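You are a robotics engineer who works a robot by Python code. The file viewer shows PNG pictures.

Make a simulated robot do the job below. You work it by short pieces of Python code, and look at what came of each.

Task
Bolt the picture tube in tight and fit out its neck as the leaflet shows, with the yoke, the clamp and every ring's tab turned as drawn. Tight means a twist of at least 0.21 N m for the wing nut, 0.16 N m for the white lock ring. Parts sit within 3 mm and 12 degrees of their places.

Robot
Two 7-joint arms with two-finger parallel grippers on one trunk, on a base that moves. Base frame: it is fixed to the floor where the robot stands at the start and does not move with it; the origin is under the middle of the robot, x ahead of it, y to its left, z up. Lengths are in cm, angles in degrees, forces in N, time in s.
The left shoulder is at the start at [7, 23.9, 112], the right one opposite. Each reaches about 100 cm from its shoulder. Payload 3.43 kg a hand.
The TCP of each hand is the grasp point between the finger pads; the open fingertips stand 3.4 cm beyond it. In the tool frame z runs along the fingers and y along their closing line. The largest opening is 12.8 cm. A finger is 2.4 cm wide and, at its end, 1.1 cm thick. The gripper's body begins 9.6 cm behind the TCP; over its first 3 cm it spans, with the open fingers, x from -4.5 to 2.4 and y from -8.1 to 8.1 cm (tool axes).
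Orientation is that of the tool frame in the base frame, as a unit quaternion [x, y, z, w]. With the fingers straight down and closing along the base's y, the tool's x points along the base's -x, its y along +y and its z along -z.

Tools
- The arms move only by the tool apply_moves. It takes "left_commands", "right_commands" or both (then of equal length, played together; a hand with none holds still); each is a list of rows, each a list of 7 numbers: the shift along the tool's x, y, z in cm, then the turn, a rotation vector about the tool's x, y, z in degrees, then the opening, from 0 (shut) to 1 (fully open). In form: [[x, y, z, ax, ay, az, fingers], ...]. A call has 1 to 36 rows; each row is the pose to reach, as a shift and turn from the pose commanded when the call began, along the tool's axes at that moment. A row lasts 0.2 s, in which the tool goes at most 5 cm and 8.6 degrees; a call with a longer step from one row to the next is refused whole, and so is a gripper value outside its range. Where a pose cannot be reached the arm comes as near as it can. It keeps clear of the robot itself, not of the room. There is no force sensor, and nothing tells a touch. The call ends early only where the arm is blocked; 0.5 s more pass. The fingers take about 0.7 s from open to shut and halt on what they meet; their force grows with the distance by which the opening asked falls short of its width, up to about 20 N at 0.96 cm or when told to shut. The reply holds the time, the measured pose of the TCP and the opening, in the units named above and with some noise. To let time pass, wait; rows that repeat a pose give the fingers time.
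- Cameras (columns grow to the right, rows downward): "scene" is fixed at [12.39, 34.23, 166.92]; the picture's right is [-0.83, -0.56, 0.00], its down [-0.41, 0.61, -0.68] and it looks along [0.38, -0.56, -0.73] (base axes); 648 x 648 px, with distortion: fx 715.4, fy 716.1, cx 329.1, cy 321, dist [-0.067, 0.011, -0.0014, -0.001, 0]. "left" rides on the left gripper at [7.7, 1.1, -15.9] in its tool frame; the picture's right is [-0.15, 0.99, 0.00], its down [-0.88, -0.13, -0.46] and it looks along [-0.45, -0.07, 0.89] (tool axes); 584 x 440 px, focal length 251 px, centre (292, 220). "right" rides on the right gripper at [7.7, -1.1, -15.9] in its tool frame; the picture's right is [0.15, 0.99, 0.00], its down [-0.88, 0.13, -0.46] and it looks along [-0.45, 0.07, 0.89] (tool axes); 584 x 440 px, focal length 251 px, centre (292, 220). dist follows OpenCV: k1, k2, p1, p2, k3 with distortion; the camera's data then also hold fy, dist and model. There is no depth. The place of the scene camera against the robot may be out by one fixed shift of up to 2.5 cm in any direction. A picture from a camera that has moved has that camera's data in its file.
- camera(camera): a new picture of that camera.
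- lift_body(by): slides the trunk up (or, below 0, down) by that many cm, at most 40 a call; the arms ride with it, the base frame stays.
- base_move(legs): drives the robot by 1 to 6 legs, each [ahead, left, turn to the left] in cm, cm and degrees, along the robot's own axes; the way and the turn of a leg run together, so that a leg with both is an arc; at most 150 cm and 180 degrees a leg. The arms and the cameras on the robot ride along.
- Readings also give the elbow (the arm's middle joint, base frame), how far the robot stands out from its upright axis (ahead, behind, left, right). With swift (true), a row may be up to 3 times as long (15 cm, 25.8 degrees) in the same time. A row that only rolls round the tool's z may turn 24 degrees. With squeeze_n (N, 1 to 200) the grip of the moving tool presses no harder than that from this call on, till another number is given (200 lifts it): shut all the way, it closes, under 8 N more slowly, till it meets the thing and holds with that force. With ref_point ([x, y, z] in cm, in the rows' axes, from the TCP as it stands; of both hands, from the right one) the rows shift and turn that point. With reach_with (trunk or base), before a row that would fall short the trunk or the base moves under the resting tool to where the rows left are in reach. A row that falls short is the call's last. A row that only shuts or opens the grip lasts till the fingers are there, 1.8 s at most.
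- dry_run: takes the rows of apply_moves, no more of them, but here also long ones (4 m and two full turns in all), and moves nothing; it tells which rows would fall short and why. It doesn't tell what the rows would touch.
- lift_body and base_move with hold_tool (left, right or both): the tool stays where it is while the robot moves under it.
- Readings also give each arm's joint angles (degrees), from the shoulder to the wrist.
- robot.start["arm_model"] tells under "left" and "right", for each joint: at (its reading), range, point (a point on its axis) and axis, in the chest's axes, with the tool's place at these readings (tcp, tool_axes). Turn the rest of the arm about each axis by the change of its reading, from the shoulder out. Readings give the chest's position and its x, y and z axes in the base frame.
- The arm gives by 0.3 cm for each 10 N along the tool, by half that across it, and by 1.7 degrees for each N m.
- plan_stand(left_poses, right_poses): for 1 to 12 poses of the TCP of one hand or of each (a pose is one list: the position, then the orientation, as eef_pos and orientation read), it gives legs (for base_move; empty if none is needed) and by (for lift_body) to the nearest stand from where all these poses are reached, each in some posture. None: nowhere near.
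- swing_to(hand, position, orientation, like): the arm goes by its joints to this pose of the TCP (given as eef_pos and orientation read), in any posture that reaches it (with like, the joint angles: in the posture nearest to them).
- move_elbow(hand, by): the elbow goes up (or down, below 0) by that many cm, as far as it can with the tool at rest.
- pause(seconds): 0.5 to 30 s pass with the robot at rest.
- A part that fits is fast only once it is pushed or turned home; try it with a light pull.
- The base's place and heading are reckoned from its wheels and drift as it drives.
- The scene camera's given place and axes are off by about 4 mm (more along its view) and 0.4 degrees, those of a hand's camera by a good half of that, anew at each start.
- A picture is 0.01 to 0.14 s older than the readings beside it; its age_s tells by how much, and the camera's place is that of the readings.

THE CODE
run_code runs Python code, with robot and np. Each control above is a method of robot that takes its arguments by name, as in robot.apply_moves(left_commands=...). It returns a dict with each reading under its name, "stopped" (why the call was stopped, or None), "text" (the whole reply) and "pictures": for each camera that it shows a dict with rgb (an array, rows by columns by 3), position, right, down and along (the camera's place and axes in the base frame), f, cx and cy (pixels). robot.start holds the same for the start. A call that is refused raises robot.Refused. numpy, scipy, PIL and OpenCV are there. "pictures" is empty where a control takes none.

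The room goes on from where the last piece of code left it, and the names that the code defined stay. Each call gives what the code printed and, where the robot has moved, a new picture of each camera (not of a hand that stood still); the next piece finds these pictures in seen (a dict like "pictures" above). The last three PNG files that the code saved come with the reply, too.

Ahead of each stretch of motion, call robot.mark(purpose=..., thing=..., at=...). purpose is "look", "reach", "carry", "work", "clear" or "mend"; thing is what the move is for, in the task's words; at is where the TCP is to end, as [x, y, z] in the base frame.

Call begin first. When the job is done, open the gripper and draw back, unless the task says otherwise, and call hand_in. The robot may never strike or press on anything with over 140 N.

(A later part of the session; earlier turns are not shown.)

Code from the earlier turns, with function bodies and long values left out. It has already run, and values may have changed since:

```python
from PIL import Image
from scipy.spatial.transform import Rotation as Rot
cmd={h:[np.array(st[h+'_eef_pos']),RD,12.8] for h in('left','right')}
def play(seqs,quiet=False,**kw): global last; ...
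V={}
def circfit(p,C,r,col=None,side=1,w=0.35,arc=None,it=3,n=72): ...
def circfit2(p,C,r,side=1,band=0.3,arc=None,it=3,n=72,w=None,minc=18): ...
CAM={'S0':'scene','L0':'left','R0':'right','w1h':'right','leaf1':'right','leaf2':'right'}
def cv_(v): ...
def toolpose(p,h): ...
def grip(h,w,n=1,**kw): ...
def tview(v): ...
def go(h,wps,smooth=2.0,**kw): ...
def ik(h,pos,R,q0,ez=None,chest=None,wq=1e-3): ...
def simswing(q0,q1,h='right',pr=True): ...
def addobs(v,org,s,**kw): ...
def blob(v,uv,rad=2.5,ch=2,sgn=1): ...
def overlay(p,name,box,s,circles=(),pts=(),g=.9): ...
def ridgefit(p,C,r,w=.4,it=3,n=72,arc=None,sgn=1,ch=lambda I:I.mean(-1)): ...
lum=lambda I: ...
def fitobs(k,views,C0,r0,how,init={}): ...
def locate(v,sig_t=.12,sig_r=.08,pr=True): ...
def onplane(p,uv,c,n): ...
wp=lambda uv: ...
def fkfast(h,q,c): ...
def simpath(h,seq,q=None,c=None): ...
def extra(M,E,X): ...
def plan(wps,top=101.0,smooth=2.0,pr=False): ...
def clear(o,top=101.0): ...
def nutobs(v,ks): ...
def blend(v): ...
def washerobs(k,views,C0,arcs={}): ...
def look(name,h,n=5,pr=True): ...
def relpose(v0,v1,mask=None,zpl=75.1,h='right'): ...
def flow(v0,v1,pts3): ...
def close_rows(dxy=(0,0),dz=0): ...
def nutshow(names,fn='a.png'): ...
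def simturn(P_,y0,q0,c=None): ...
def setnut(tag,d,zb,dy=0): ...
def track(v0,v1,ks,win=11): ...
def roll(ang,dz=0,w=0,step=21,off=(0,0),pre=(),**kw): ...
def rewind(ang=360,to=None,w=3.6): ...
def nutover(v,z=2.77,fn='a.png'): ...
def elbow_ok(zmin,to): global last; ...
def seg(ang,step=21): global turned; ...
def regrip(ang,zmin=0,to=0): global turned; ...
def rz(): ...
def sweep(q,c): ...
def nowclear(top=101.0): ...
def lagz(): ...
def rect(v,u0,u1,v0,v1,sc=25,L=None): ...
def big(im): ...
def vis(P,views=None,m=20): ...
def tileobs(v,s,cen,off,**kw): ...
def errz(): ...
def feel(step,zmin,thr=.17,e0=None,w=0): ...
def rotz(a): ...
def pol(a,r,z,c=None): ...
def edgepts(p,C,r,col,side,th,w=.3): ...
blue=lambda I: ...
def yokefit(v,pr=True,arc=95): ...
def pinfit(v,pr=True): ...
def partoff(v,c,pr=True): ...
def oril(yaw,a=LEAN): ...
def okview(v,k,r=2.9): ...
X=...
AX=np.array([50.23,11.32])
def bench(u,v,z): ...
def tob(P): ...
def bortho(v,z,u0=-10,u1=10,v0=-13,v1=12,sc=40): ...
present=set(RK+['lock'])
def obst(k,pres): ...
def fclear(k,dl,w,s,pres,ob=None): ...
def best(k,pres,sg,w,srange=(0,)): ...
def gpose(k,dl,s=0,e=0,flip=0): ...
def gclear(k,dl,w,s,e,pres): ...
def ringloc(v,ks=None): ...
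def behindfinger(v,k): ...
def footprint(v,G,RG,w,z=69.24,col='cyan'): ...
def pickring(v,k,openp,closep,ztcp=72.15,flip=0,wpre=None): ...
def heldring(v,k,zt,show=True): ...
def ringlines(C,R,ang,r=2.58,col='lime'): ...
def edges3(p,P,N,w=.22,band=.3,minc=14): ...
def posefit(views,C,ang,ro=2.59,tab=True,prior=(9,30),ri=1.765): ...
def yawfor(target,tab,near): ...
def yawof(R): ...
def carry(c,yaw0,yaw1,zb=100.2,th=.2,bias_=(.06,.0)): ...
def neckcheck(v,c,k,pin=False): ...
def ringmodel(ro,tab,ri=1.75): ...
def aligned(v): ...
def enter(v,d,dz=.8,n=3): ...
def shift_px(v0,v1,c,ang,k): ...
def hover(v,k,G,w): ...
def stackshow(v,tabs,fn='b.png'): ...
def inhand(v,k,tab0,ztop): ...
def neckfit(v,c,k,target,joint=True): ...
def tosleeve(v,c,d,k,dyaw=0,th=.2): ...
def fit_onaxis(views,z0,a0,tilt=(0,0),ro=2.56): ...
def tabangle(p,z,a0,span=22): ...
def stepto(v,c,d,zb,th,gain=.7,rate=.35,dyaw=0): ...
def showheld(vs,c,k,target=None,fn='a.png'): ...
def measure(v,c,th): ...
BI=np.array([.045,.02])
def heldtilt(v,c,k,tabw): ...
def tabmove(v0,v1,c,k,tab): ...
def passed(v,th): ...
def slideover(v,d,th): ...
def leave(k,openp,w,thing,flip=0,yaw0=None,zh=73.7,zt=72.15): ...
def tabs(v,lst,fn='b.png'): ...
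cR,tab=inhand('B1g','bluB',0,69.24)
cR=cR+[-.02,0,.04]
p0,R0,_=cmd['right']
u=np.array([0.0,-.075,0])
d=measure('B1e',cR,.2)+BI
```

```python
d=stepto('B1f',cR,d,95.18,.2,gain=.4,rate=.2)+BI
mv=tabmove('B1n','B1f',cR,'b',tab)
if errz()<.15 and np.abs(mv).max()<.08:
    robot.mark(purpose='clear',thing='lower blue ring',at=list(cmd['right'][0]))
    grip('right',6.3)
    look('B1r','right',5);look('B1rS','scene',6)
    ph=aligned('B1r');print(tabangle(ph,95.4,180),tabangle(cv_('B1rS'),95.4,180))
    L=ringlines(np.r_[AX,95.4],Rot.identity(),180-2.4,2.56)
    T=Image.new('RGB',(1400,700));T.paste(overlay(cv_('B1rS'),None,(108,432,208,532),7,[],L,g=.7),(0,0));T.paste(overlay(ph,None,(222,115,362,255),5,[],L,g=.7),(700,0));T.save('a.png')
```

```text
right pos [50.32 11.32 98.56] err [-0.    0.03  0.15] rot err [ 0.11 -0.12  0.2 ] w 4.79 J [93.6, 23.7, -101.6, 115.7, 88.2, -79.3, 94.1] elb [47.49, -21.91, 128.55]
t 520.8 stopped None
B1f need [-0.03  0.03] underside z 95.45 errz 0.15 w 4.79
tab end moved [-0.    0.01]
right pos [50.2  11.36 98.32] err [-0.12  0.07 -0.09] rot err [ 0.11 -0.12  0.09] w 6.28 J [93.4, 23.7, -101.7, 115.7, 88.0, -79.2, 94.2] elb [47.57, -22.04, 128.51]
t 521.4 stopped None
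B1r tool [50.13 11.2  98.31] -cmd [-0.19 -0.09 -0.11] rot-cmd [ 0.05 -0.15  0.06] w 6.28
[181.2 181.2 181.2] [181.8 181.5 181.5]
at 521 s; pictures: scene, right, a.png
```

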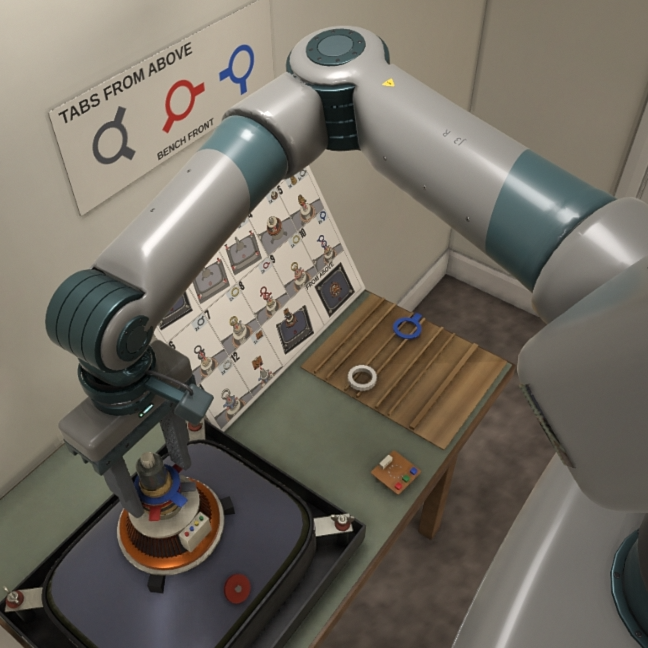

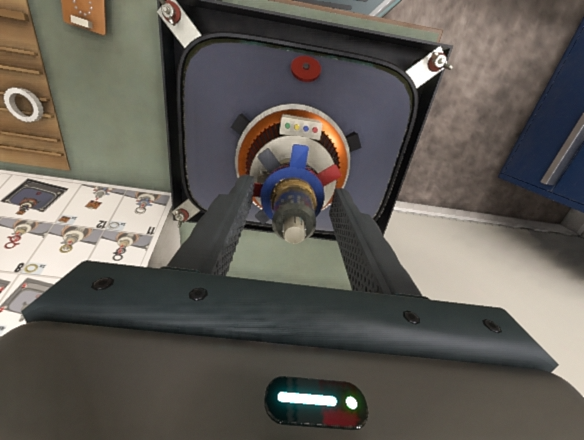

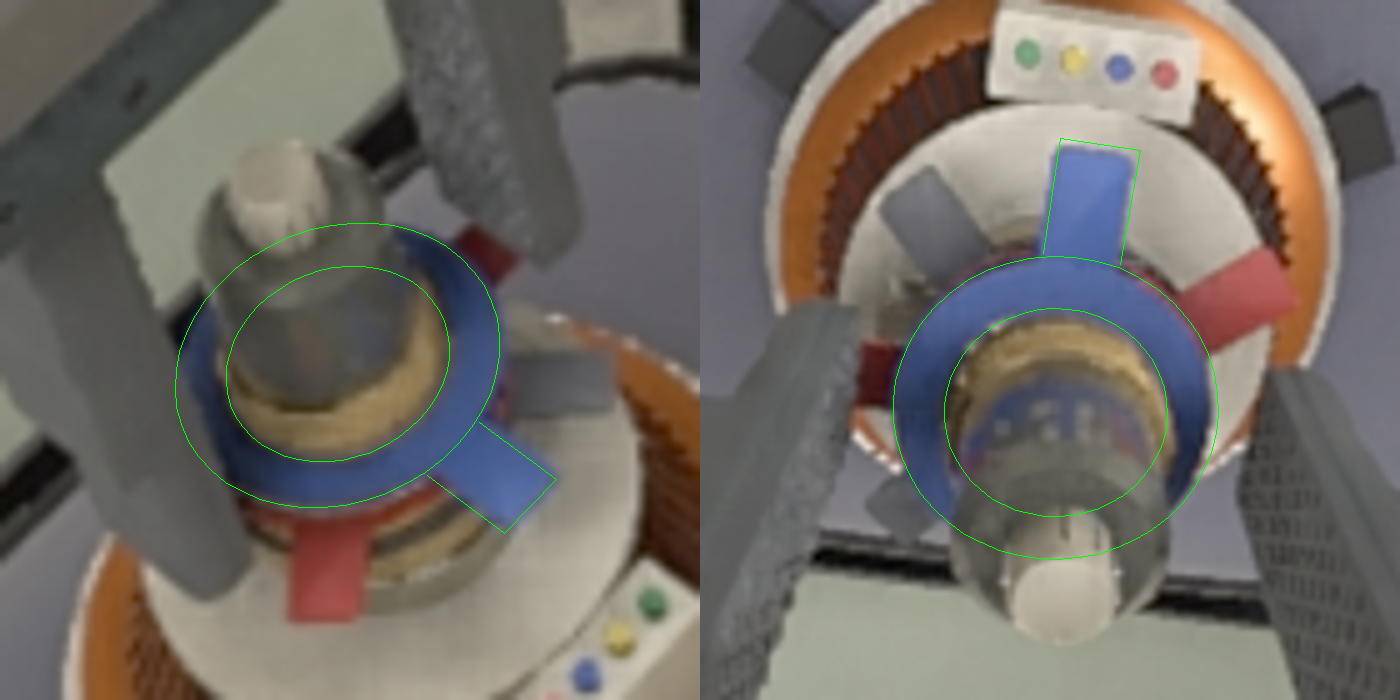

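```python
ph=aligned('B1r');ps=cv_('B1rS')
for z0 in (95.35,95.65):
    x=posefit([ph,ps],np.r_[AX,z0],181-2.4,2.56,tab=True,prior=(.5,3),ri=1.75)
ph=aligned('B1f');ps=cv_('B1fS')
x=posefit([ph,ps],np.r_[AX,95.6],181-2.4,2.56,tab=True,prior=(.5,3),ri=1.75)
T=Image.new('RGB',(1600,800))
for i,v in enumerate(['B1fS','B1rS']): T.paste(overlay(cv_(v),None,(118,462,198,542),10,[],[],g=.7),(800*i,0))
T.save('a.png')
```

```text
centre [50.27 11.27 95.46] tilt [1.34 0.58] tab 178.4 sd [ 0.01  0.    0.02  0.87  0.42 58.57] n [np.int64(81), np.int64(109)]
centre [50.27 11.27 95.45] tilt [1.15 0.71] tab 178.5 sd [ 0.01  0.    0.02  0.5   0.38 59.74] n [np.int64(81), np.int64(108)]
centre [50.3  11.29 95.62] tilt [1.58 0.15] tab 178.5 sd [ 0.01  0.01  0.02  0.55  0.51 59.96] n [np.int64(66), np.int64(79)]
at 521 s; pictures: a.png
```

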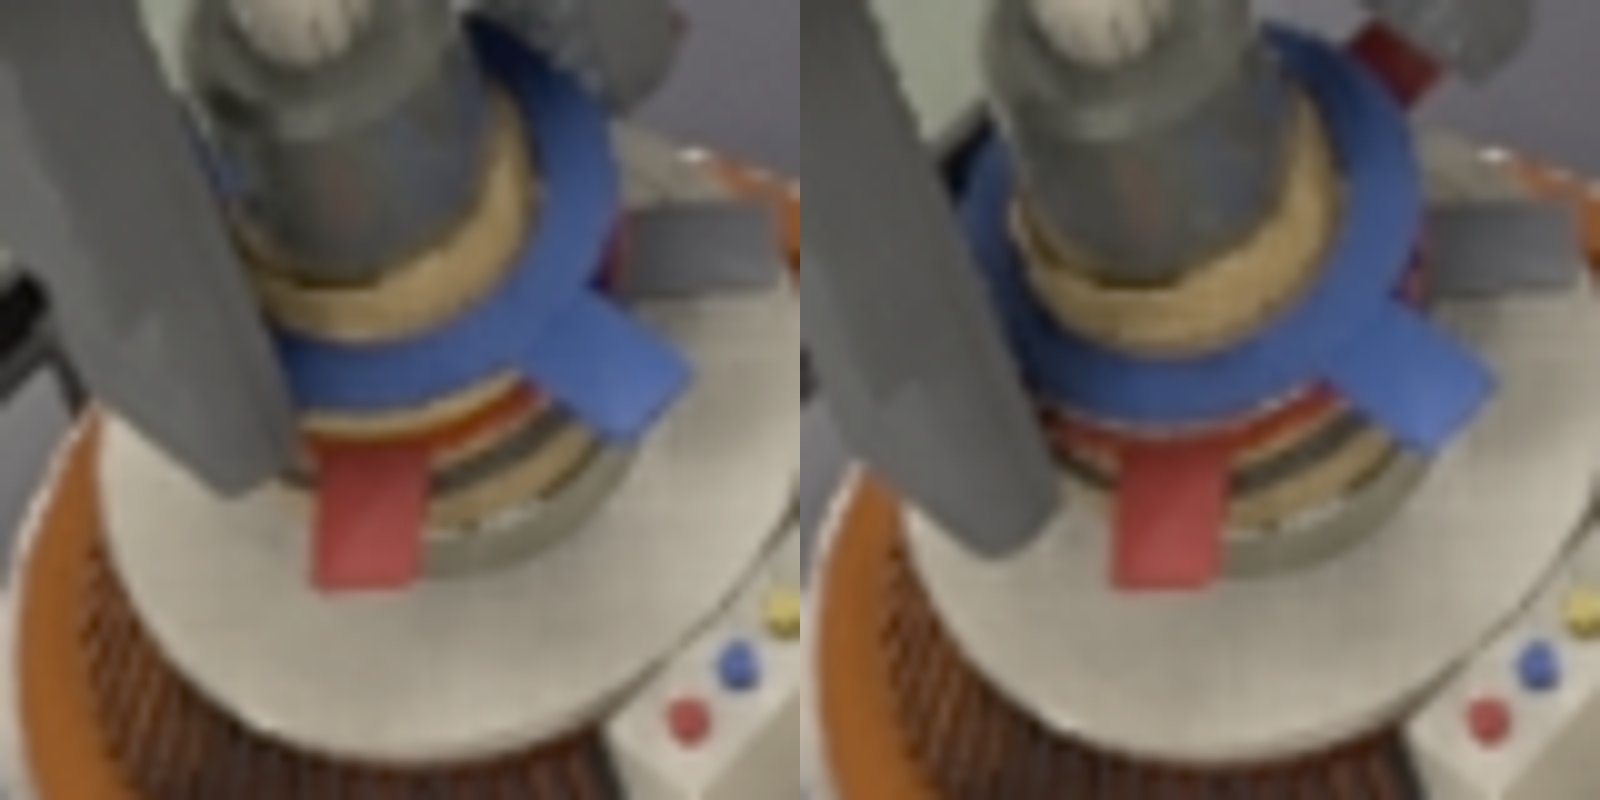

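```python
G=leave('bluA',(0,0,0),6.1,'upper blue ring',flip=1,zt=72.3)
if G is not None: hover('B2h','bluA',G,6.1)
```

```text
lowest pass 102.90211440653324
rows 21 min clearance upper/fore/hand [26.8 15.9  0.8] Jmin [  71.   24. -114.   77.   80.  -83.   93.] Jmax [101.  75. -98. 125.  97. -48. 115.] end [  71.   70. -114.   77.   93.  -48.  100.] [ 23. -46. 120.]
right pos [ 48.84 -46.49  73.75] err [0.13 0.02 0.05] rot err [-0.16  0.17  0.13] w 6.15 J [71.5, 70.4, -113.4, 78.6, 91.7, -48.6, 101.3] elb [23.02, -47.04, 119.95]
t 526.9 stopped None
B2h tool [ 48.77 -46.59  73.73] -cmd [ 0.06 -0.08  0.03] rot-cmd [-0.16  0.08  0.13] w 6.15
B2h tool [ 48.73 -46.57  73.72] -cmd [ 0.03 -0.06  0.02] E [-0.03 -0.02 -0.    0.   -0.   -0.  ] {'bluA': [-0.0, -0.0]}
to go [ 0.    0.03 -4.49]
at 527 s; pictures: scene, right, a.png
```

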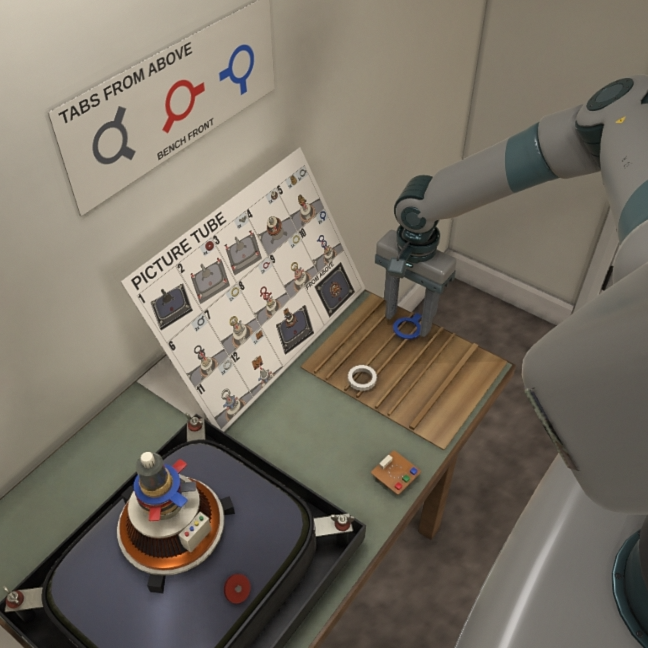

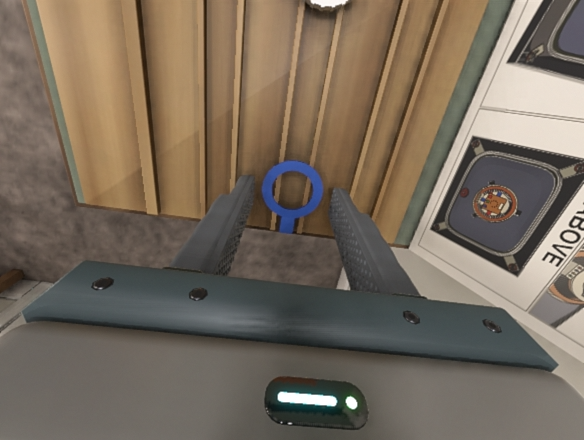

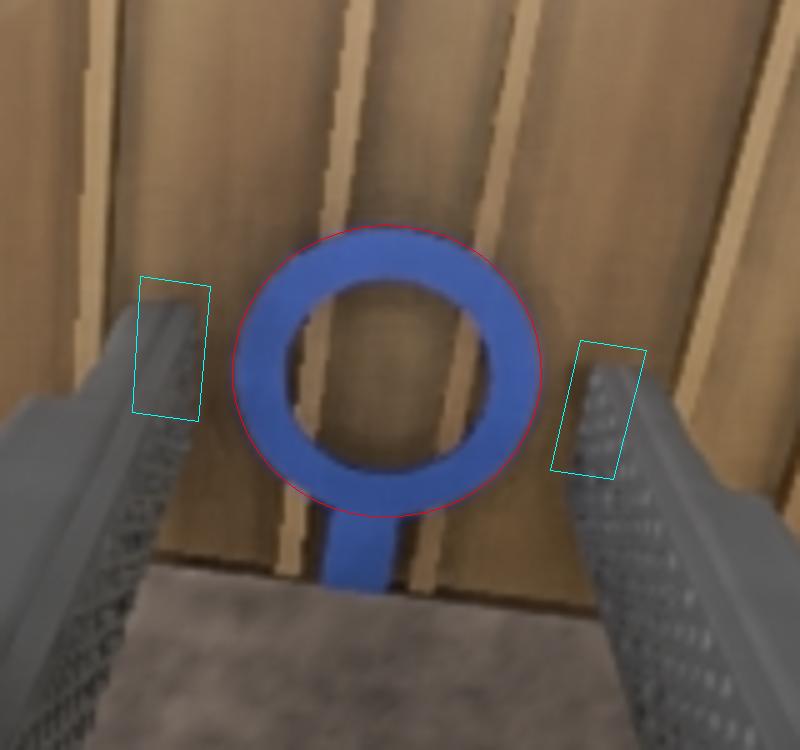

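```python
G0,RG=gpose('bluA',0,0,0,flip=1);G0[2]=72.26
go('right',[(G0+[-.02,.03,0],RG,6.1,1.0)],1)
look('B2l','right',6);t,R=ringloc('B2l');print(t,t[2]-69.23)
dz=t[2]-72.27
if abs(dz)<.06: play({'right':[(cmd['right'][0],RG,0)]})
else: play({'right':[(cmd['right'][0]-[0,0,dz],RG,6.1),(cmd['right'][0]-[0,0,dz],RG,0)]})
X['bluA_']=X['bluA'].copy()
look('B2g','right',6);t,R=ringloc('B2g');tv=tview('B2g')
C=circfit2(tv,np.array([0,0,t[2]-69.23]),1.76,-1,band=.4,w=.55)[0]
x=posefit([tv],C,180,2.56,tab=True,prior=(.01,.3),ri=1.75)
overlay(tv,'a.png',(235,135,355,255),7,[],ringlines(x[:3],Rot.identity(),x[5],2.56),g=.7)
```

```text
right pos [ 48.63 -46.47  72.37] err [-0.09  0.04  0.11] rot err [-0.08  0.08  0.13] w 6.15 J [69.7, 69.2, -113.3, 76.9, 92.4, -47.2, 100.7] elb [23.54, -46.41, 118.79]
t 527.8 stopped None
B2l tool [ 48.58 -46.51  72.33] -cmd [-0.14 -0.    0.07] rot-cmd [-0.01  0.11  0.2 ] w 6.15
B2l tool [ 48.73 -46.51  72.33] -cmd [0.02 0.   0.07] E [ 0.15  0.01  0.   -0.    0.01  0.  ] {'bluA': [0.0, 0.0]}
[ 48.73 -46.51  72.33] 3.1022357329426598
right pos [ 48.82 -46.4   72.33] err [0.1  0.11 0.13] rot err [-0.4   0.09  0.13] w 4.79 J [69.7, 69.1, -113.3, 77.1, 91.6, -47.1, 101.4] elb [23.36, -46.77, 119.0]
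t 529.2 stopped None
B2g tool [ 48.73 -46.47  72.27] -cmd [0.01 0.03 0.07] rot-cmd [-0.33 -0.07  0.09] w 4.79
B2g tool [ 48.71 -46.43  72.25] -cmd [-0.01  0.08  0.05] E [-0.01 -0.05 -0.    0.   -0.   -0.  ] {'bluA': [-0.0, -0.0]}
centre [-0.12  0.03  3.11] tilt [-0.19 -0.22] tab 179.6 sd [0.01 0.   0.03 0.33 0.3  0.15] n [np.int64(155)]
at 529 s; pictures: scene, right, a.png
```

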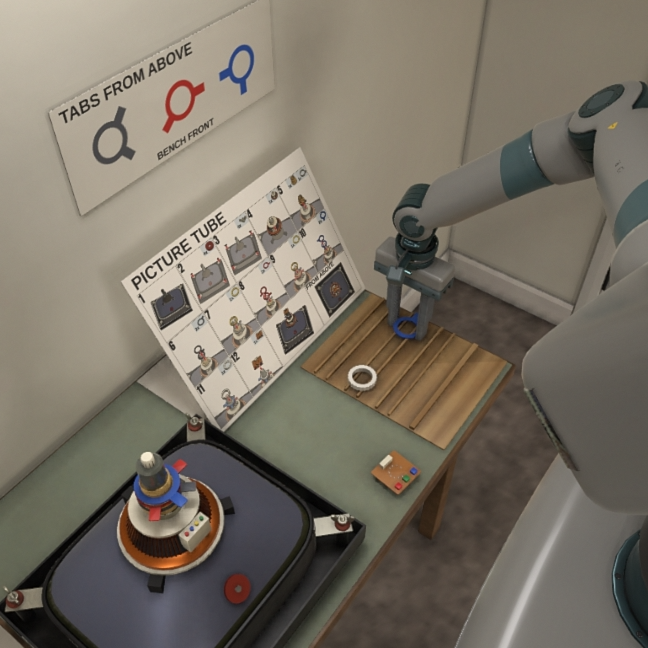

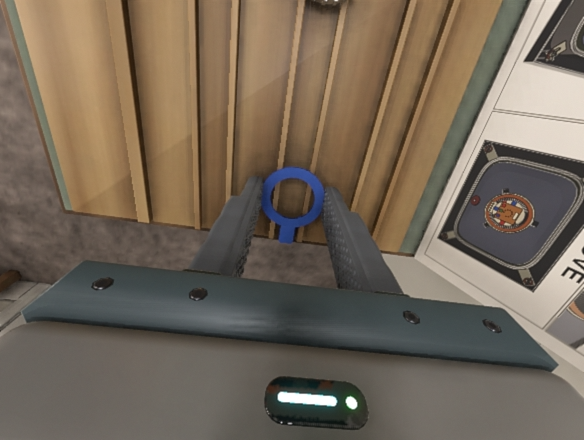

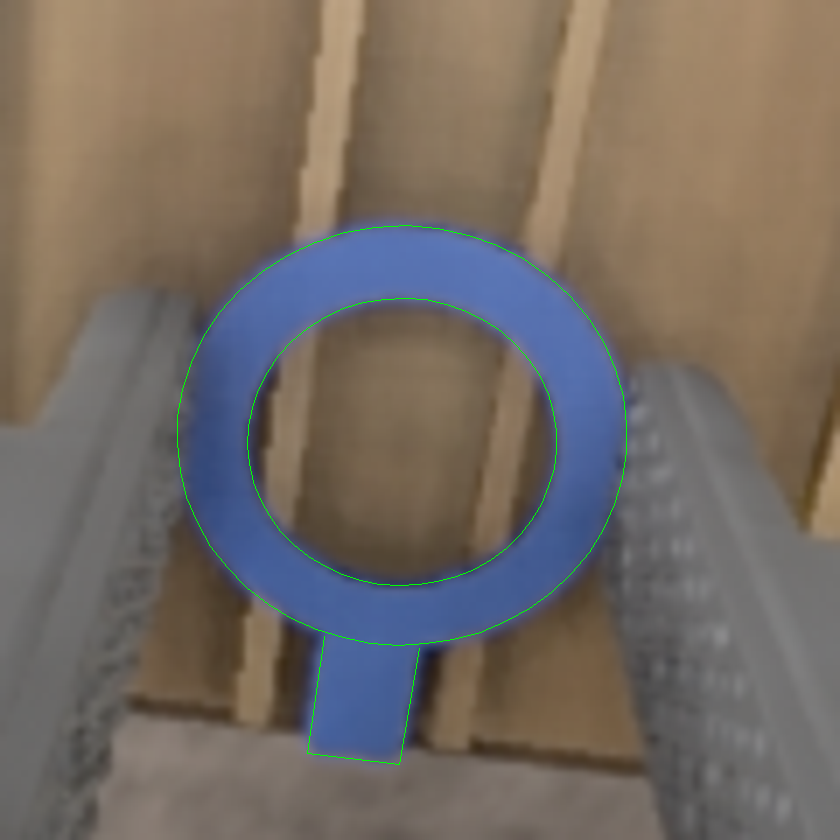

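```python
present.discard('bluA');tab=x[5];cR=np.array([-.11,.03,3.08])
y1=yawfor(90,tab,87);print(y1)
robot.mark(purpose='carry',thing='upper blue ring',at=[AX[0],AX[1],98.85])
r=carry(cR,-92.4,y1,zb=100.2,th=.2,bias_=(.1,.03))
if r is not None:
    c2,d0,x=neckfit('B2n',cR,'b',90)
    d=partoff('B2n',cR)+BI
```

```text
87.22931067436267
lowest pass 102.39343591072331
rows 28 min clearance upper/fore/hand [29.3 20.1  1.5] Jmin [  70.   24. -113.   77.   81.  -84.    3.] Jmax [101.  75. -97. 126.  97. -48. 101.] end [ 97.  24. -98. 115.  94. -83.   3.] [ 47. -22. 131.]
right pos [ 50.23  11.26 103.53] err [-0.12  0.02  0.05] rot err [-0.33 -0.15 -0.23] w 4.79 J [97.9, 24.1, -98.5, 116.0, 93.9, -82.4, 4.0] elb [47.63, -22.36, 131.67]
t 536.1 stopped None
B2n tool [ 50.2   11.15 103.54] -cmd [-0.15 -0.09  0.06] rot-cmd [-0.38 -0.2  -0.15] w 4.79
centre [ 50.24  11.3  100.48] tilt [-1.02  1.24] tab 87.0 sd [0.   0.   0.01 0.2  0.29 0.13] n [np.int64(140), np.int64(102)]
in tool [-0.11  0.04  3.06] was [-0.11  0.03  3.08] need [-0.01  0.02] tab (bench) 89.37686787691412
B2n disc [-0.06 -0.07] r 4.15 e 0.011 n 53
B2n rim [-0.05 -0.04] r 6.46 e 0.010 n 54
B2n need shift [-0.01  0.02] part z 100.46
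at 536 s; pictures: scene, right, a.png
```

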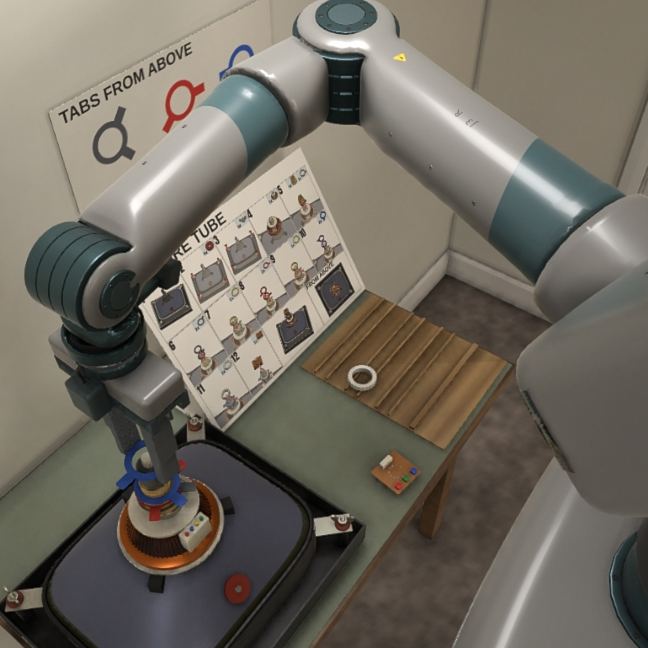

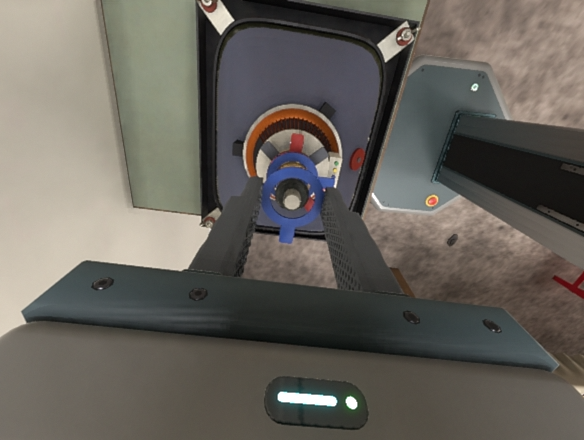

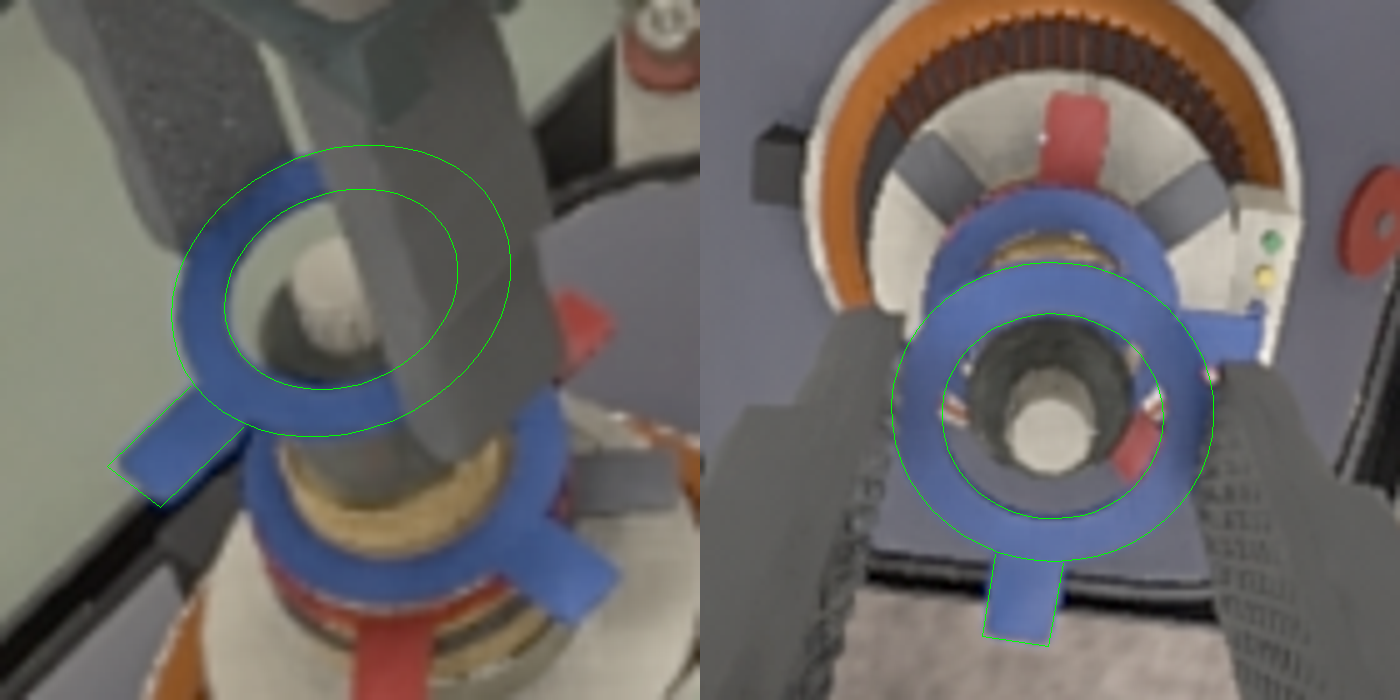

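```python
cR=np.array([-.11,.035,3.07])
d=stepto('B2a',cR,d,96.85,.2,gain=.6,rate=.9,dyaw=2.5)+BI
print(d)
```

```text
right pos [ 50.35  11.36 100.2 ] err [-0.02  0.1   0.02] rot err [-0.41  0.08 -0.05] w 4.79 J [95.7, 23.5, -100.9, 115.5, 90.8, -80.3, 1.9] elb [47.34, -22.01, 129.76]
t 537.5 stopped None
B2a need [-0.14 -0.11] underside z 96.94 errz 0.02 w 4.79
[-0.1  -0.09]
at 538 s; pictures: scene, right
```

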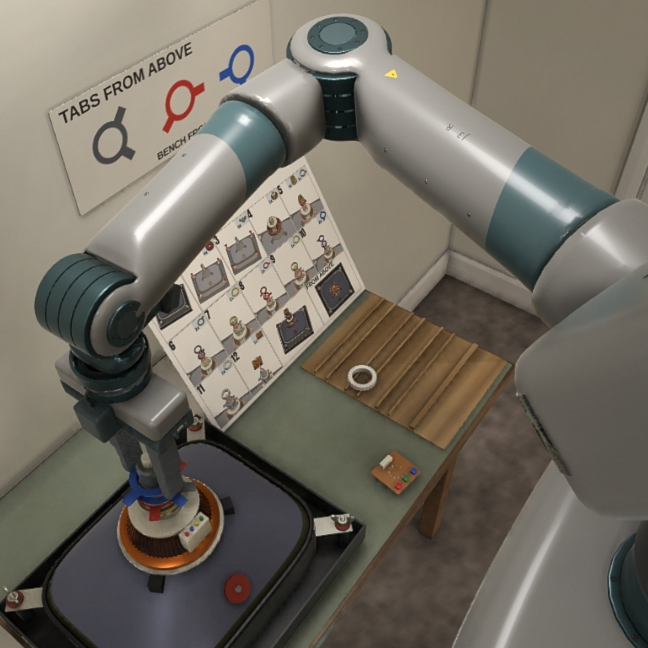

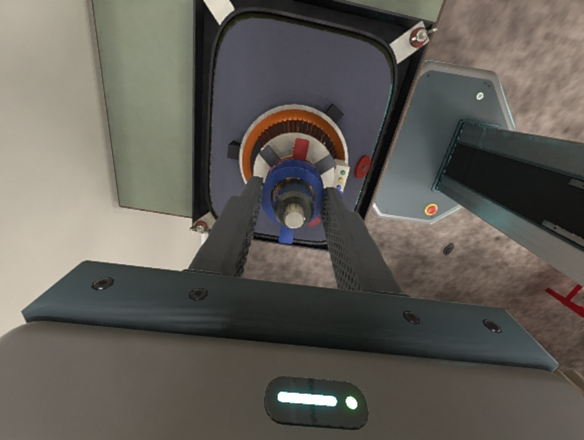

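```python
d=stepto('B2b',cR,d,95.88,.2,gain=.6,rate=.35)+BI
tabmove('B2n','B2b',cR,'b',tab)
print(d)
```

```text
right pos [50.3  11.23 99.14] err [-0.01  0.02 -0.07] rot err [-0.41  0.08 -0.05] w 4.79 J [94.8, 23.5, -101.4, 115.5, 89.7, -79.9, 2.0] elb [47.27, -21.83, 128.94]
t 538.6 stopped None
B2b need [-0.09 -0.03] underside z 95.91 errz -0.07 w 4.79
tab end moved [-0.04 -0.01]
[-0.05 -0.01]
at 539 s; pictures: scene, right
```

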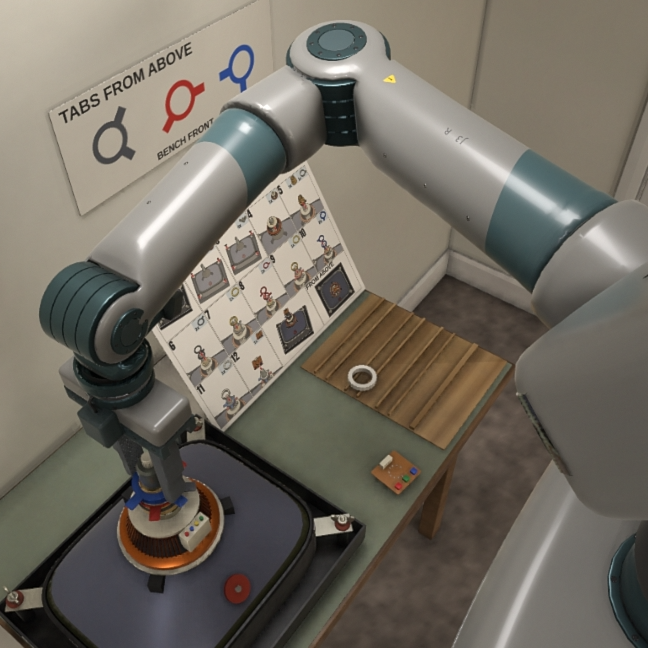

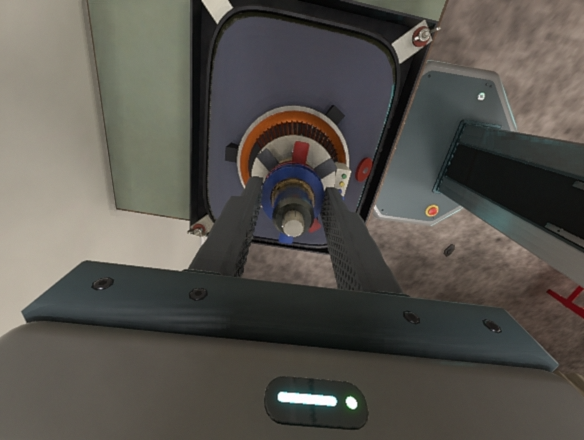

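```python
d=stepto('B2c',cR,d,95.48,.2,gain=.5,rate=.17)+BI
tabmove('B2n','B2c',cR,'b',tab)
print(d)
look('B2c2','right',12)
t,R=toolpose(cv_('B2c2'),'right');print((t+R.apply(cR))[2]-.2)
showheld(['B2b','B2c'],cR,'b',92)
```

```text
right pos [50.19 11.16 98.84] err [-0.1  -0.05  0.03] rot err [-0.41  0.08 -0.05] w 4.79 J [94.5, 23.5, -101.6, 115.5, 89.3, -79.7, 2.2] elb [47.33, -21.88, 128.89]
t 539.5 stopped None
B2c need [-0.01 -0.07] underside z 95.55 errz 0.03 w 4.79
tab end moved [-0.05 -0.05]
[ 0.03 -0.05]
B2c2 tool [50.23 11.25 98.82] -cmd [-0.06  0.05  0.01] rot-cmd [-0.3  -0.07 -0.12] w 4.79
95.54985808861301
at 540 s; pictures: scene, right, a.png
```

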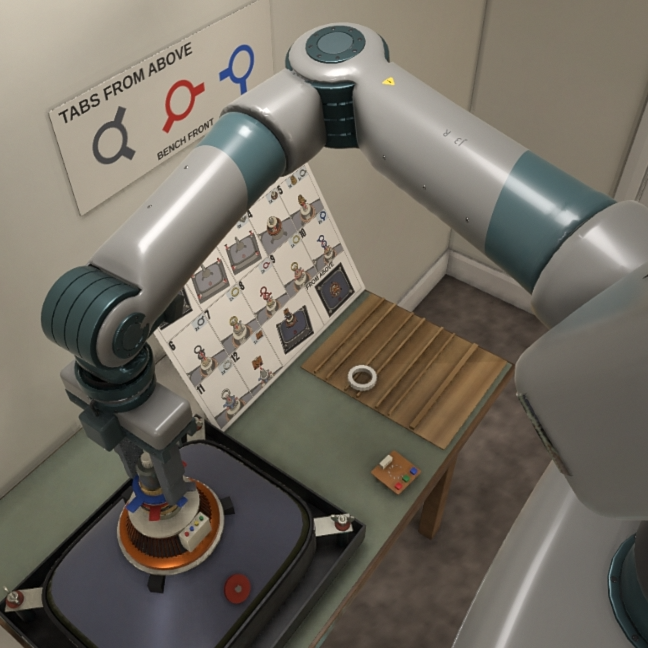

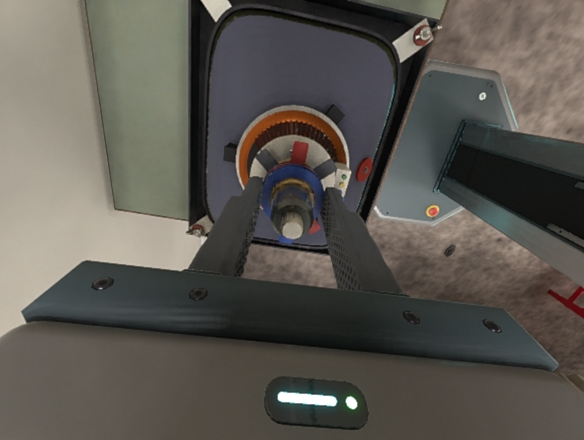

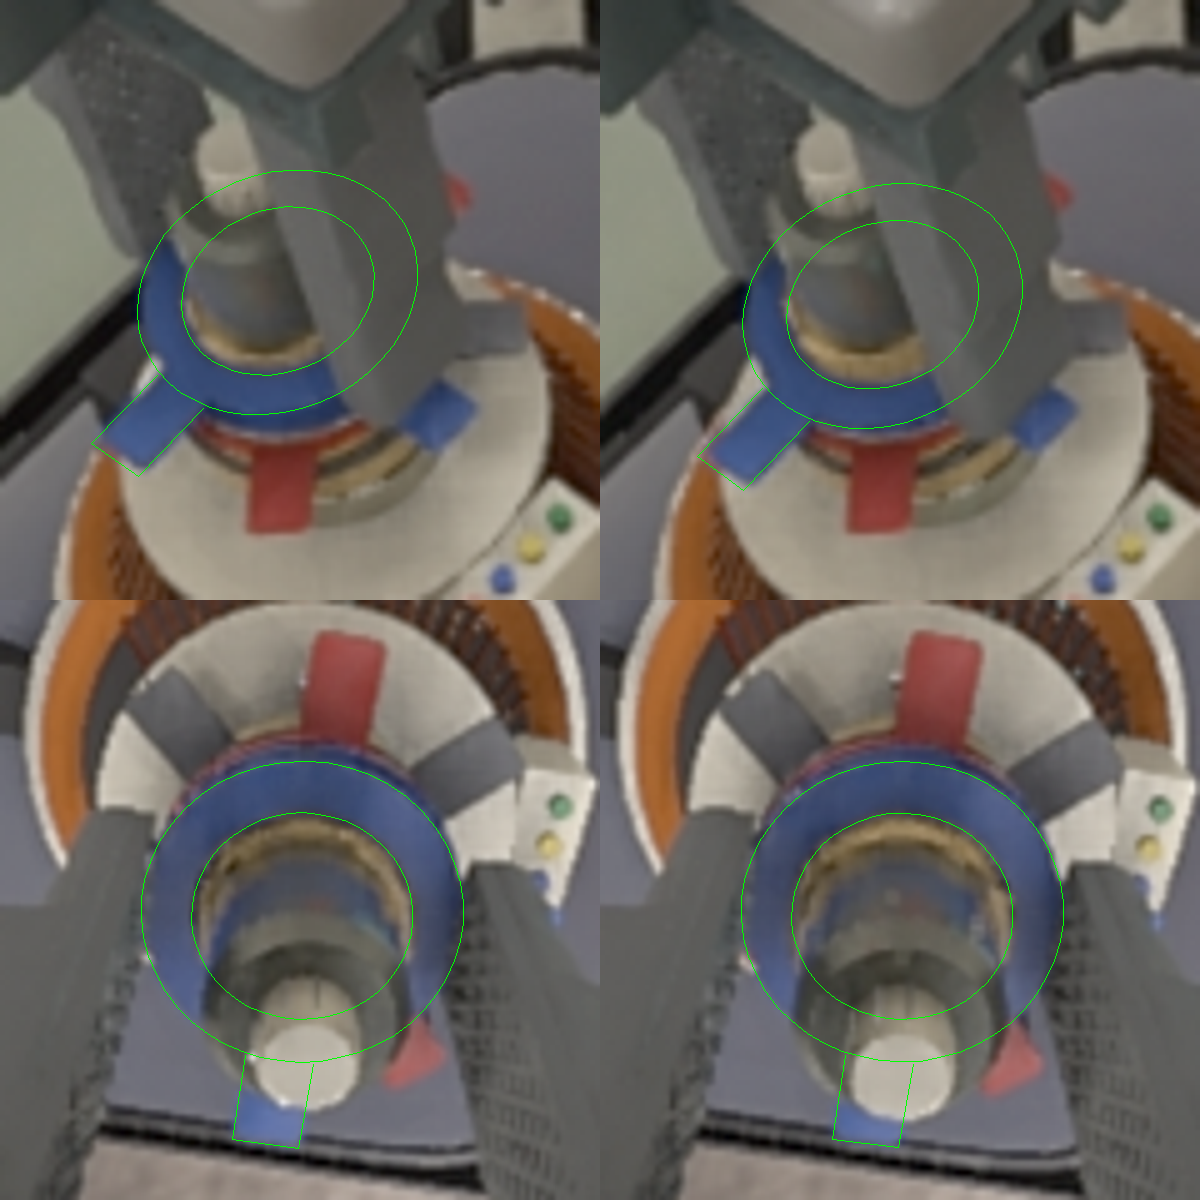

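```python
robot.mark(purpose='clear',thing='upper blue ring',at=list(cmd['right'][0]))
grip('right',6.3)
look('B2r','right',5);look('B2rS','scene',6)
ph=aligned('B2r');ps=cv_('B2rS');print(tabangle(ph,95.65,91),tabangle(ps,95.65,91),tabangle(ps,95.45,180))
x=posefit([ph,ps],np.r_[AX,95.65],91-2.4,2.56,tab=True,prior=(.5,3),ri=1.75)
L=ringlines(np.r_[AX,95.65],Rot.identity(),92-2.4,2.56)
T=Image.new('RGB',(1400,700));T.paste(overlay(ps,None,(108,432,208,532),7,[],L,g=.7),(0,0));T.paste(overlay(ph,None,(222,115,362,255),5,[],L,g=.7),(700,0));T.save('a.png')
```

```text
right pos [50.16 11.17 98.8 ] err [-0.13 -0.04 -0.01] rot err [-0.41  0.08 -0.05] w 6.28 J [94.4, 23.5, -101.7, 115.7, 89.2, -79.7, 2.3] elb [47.33, -21.88, 128.89]
t 540.1 stopped None
B2r tool [50.19 11.19 98.78] -cmd [-0.11 -0.01 -0.03] rot-cmd [-0.38 -0.01 -0.27] w 6.28
[92.5 97.  92.5] [93.8 94.  94.5] [171.2 168.  173.8]
centre [50.25 11.34 95.67] tilt [ 4.16 -3.21] tab 94.0 sd [0.01 0.01 0.01 0.54 0.4  0.28] n [np.int64(113), np.int64(111)]
at 540 s; pictures: scene, right, a.png
```

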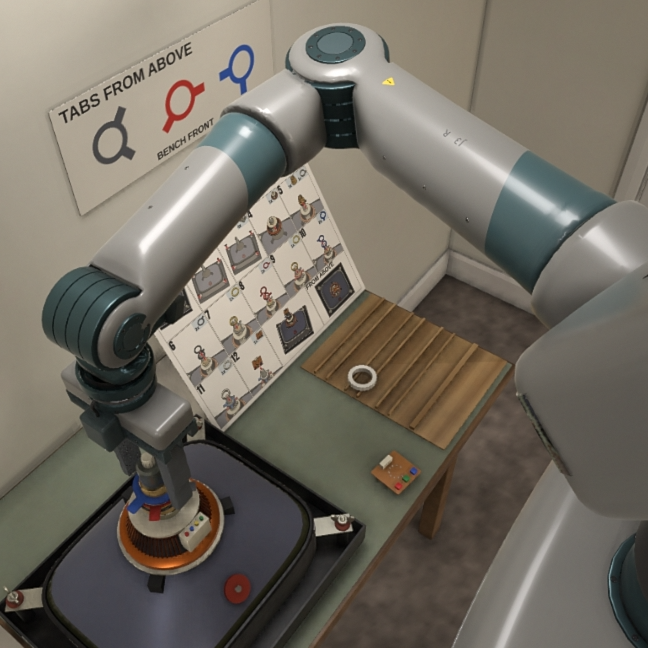

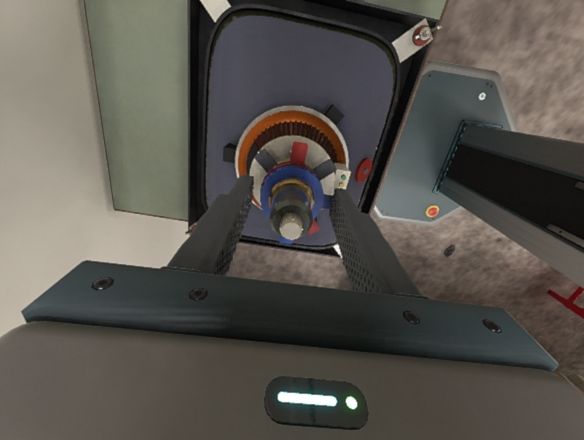

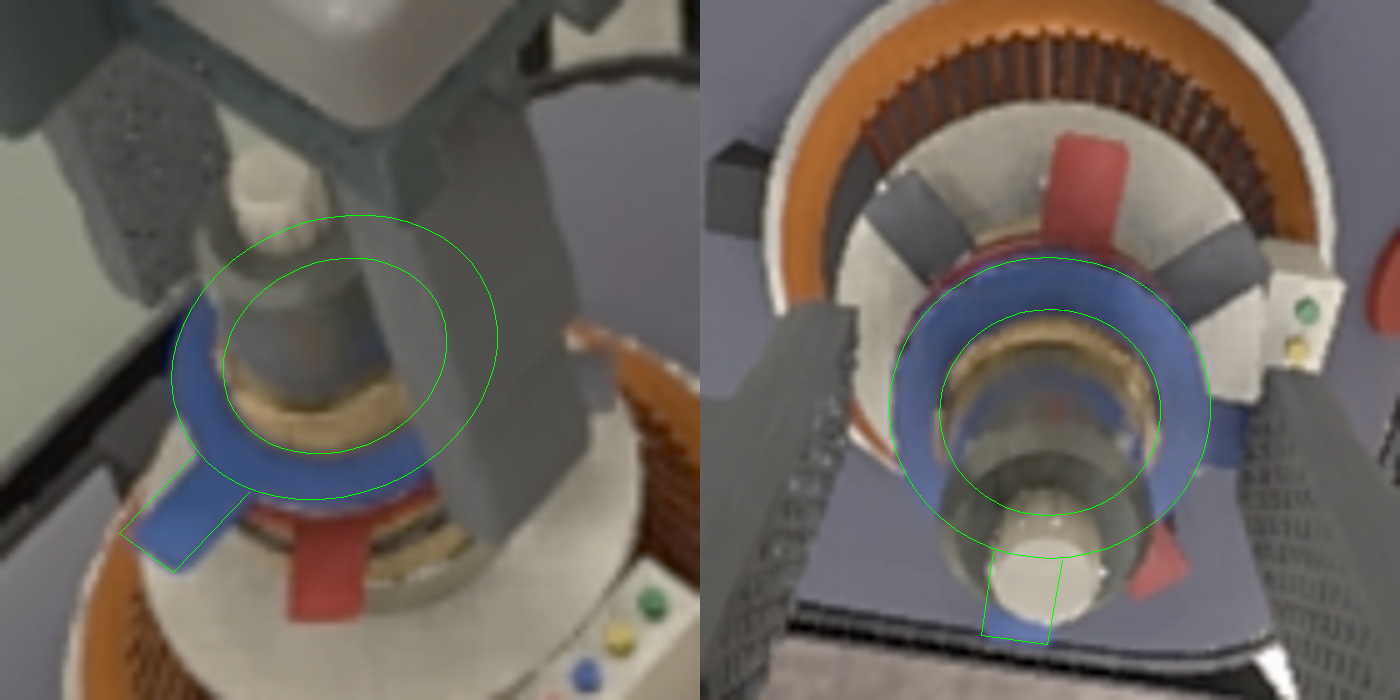

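```python
T=Image.new('RGB',(1800,1200))
p=cv_('B1hS');T.paste(overlay(p,None,(335,352,390,402),11,[],[],g=.9),(0,0))
T.paste(overlay(p,None,(365,442,425,500),10,[],[],g=.9),(620,0))
T.paste(overlay(cv_('B1n'),None,(20,72,80,128),10,[],[],g=.9),(1200,0))
T.paste(overlay(p,None,(205,340,290,425),7,[],[],g=.9),(0,600))
T.paste(overlay(cv_('B1n'),None,(80,165,180,240),8,[],[],g=.9).rotate(180),(620,600))
T.save('a.png')
print([k for k in V.keys() if CAM[k]!='scene'])
```

```text
Traceback (most recent call last):
  File "code241", line 8, in <module>
    print([k for k in V.keys() if CAM[k]!='scene'])
                                  ~~~^^^
KeyError: 'L0b'
at 540 s; pictures: a.png
```

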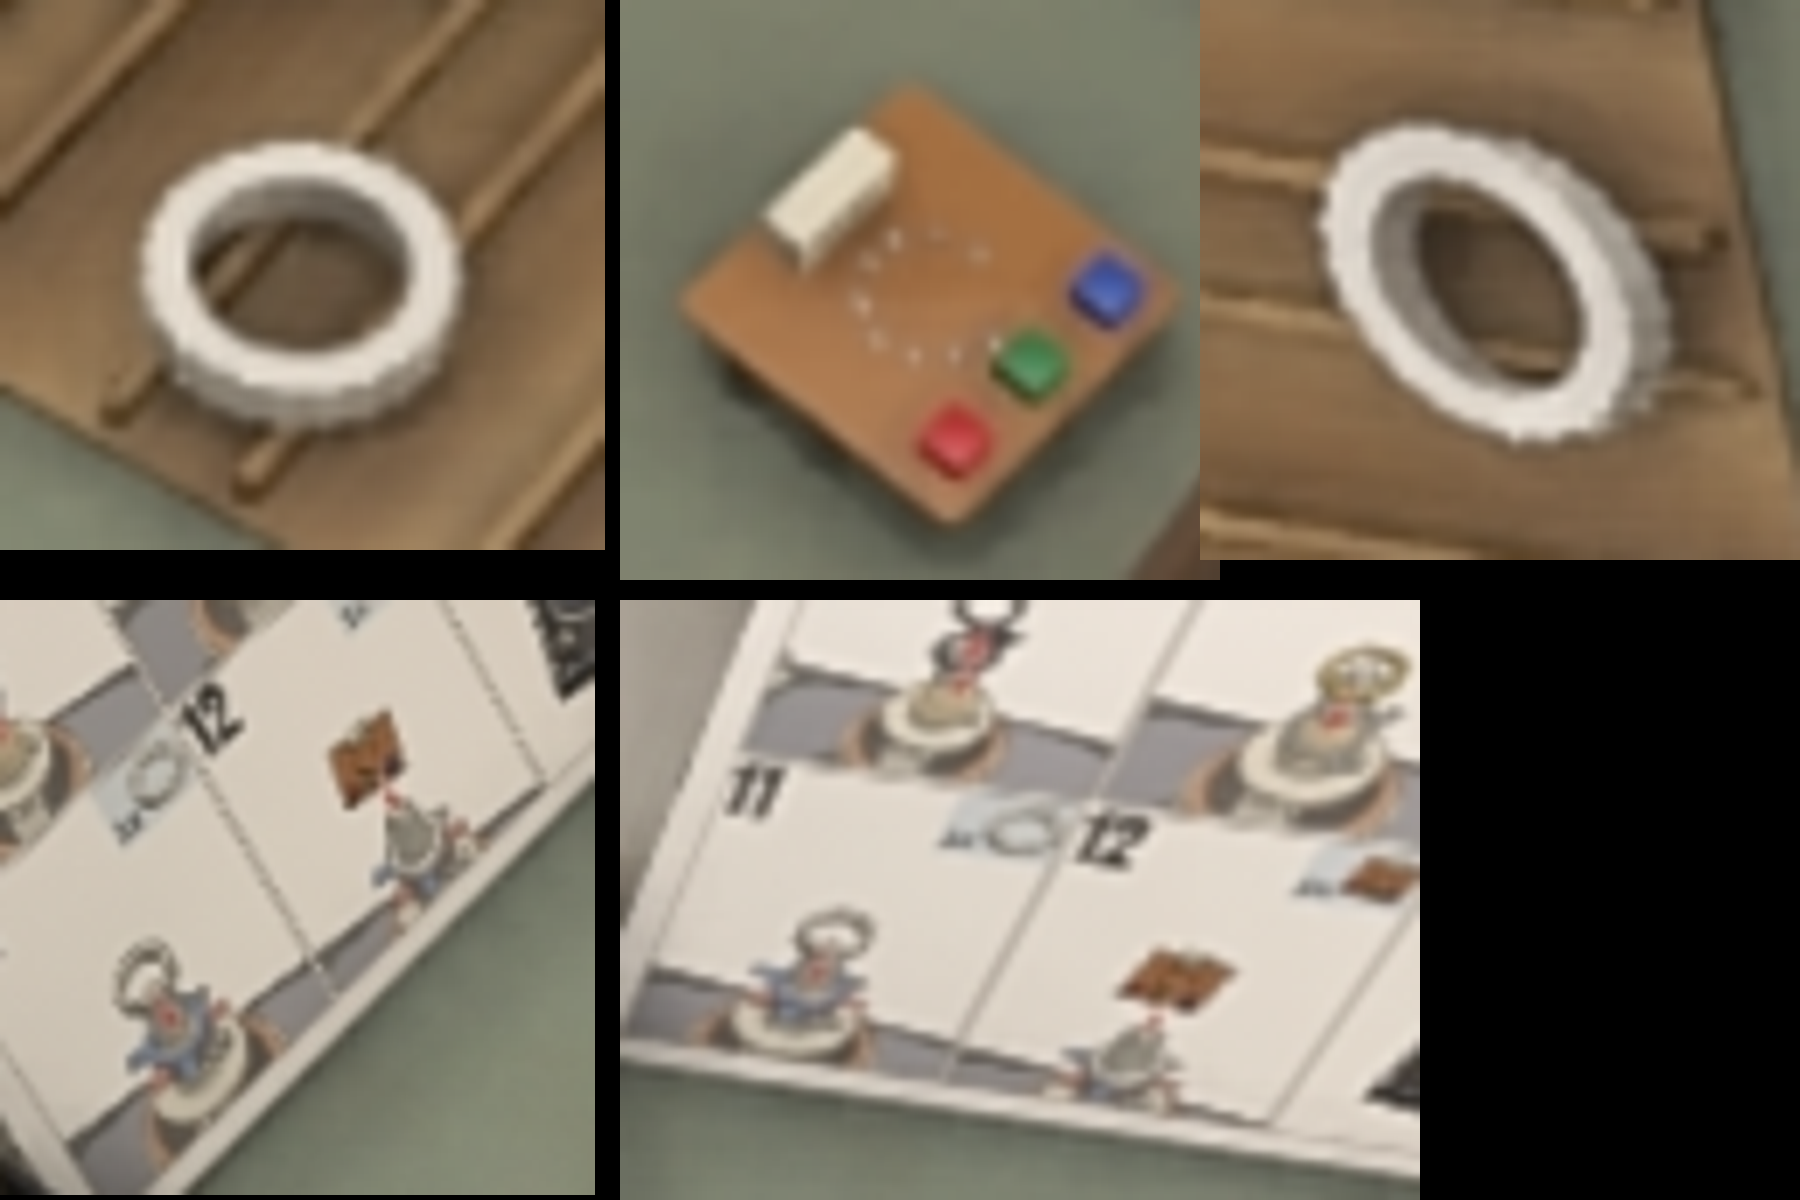

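```python
G=leave('lock',(50,0,0),6.3,'white lock ring',zh=74.2,zt=72.65)
if G is not None:
    look('Lh','right',5);look('LhS','scene',8)
    t,R=toolpose(cv_('Lh'),'right')
    o=circfit(cv_('Lh'),X['lock'],1.72,blue,-1,w=.35);print(o[0],o[1:] if len(o)<4 else o[1:3]);print('to go',G-t)
    overlay(cv_('Lh'),'a.png',(215,115,375,265),5,[(X['lock'],2.5,'red'),(X['lock'],1.72,'red')],footprint('Lh',t,R,6.3))
    tabs('LhS',[(-136,94.2),(130,94.8),(-89,94.6),(181,95.45),(92,95.65)])
```

```text
lowest pass 103.15547453528275
rows 18 min clearance upper/fore/hand [27.2 16.3  1.6] Jmin [  73.   24. -114.   96.   76.  -84. -101.] Jmax [101.  67. -97. 125.  97. -52.   1.] end [  73.   65. -114.   96.   77.  -52. -101.] [ 27. -45. 119.]
right pos [ 49.22 -31.96  74.16] err [-0.07 -0.01 -0.04] rot err [-0.3  -0.13  0.05] w 6.28 J [74.2, 65.2, -115.6, 97.0, 75.4, -51.6, -99.2] elb [26.44, -45.55, 119.6]
t 544.6 stopped None
Lh tool [ 49.14 -31.96  74.24] -cmd [-0.15 -0.01  0.04] rot-cmd [-0.15 -0.05  0.07] w 6.28
[ 49.28 -31.9   69.95] (np.float64(1.7436158153457804), np.float64(0.0058386669013501535))
to go [ 0.18 -0.02 -4.29]
-136 [-138.5 -138.  -138.2]
130 [130.5 130.5 130.5]
-89 [-89.2 -89.2 -89.5]
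181 [181.5 181.8 181.8]
92 [94.8 94.  93. ]
at 545 s; pictures: scene, right, a.png, b.png
```

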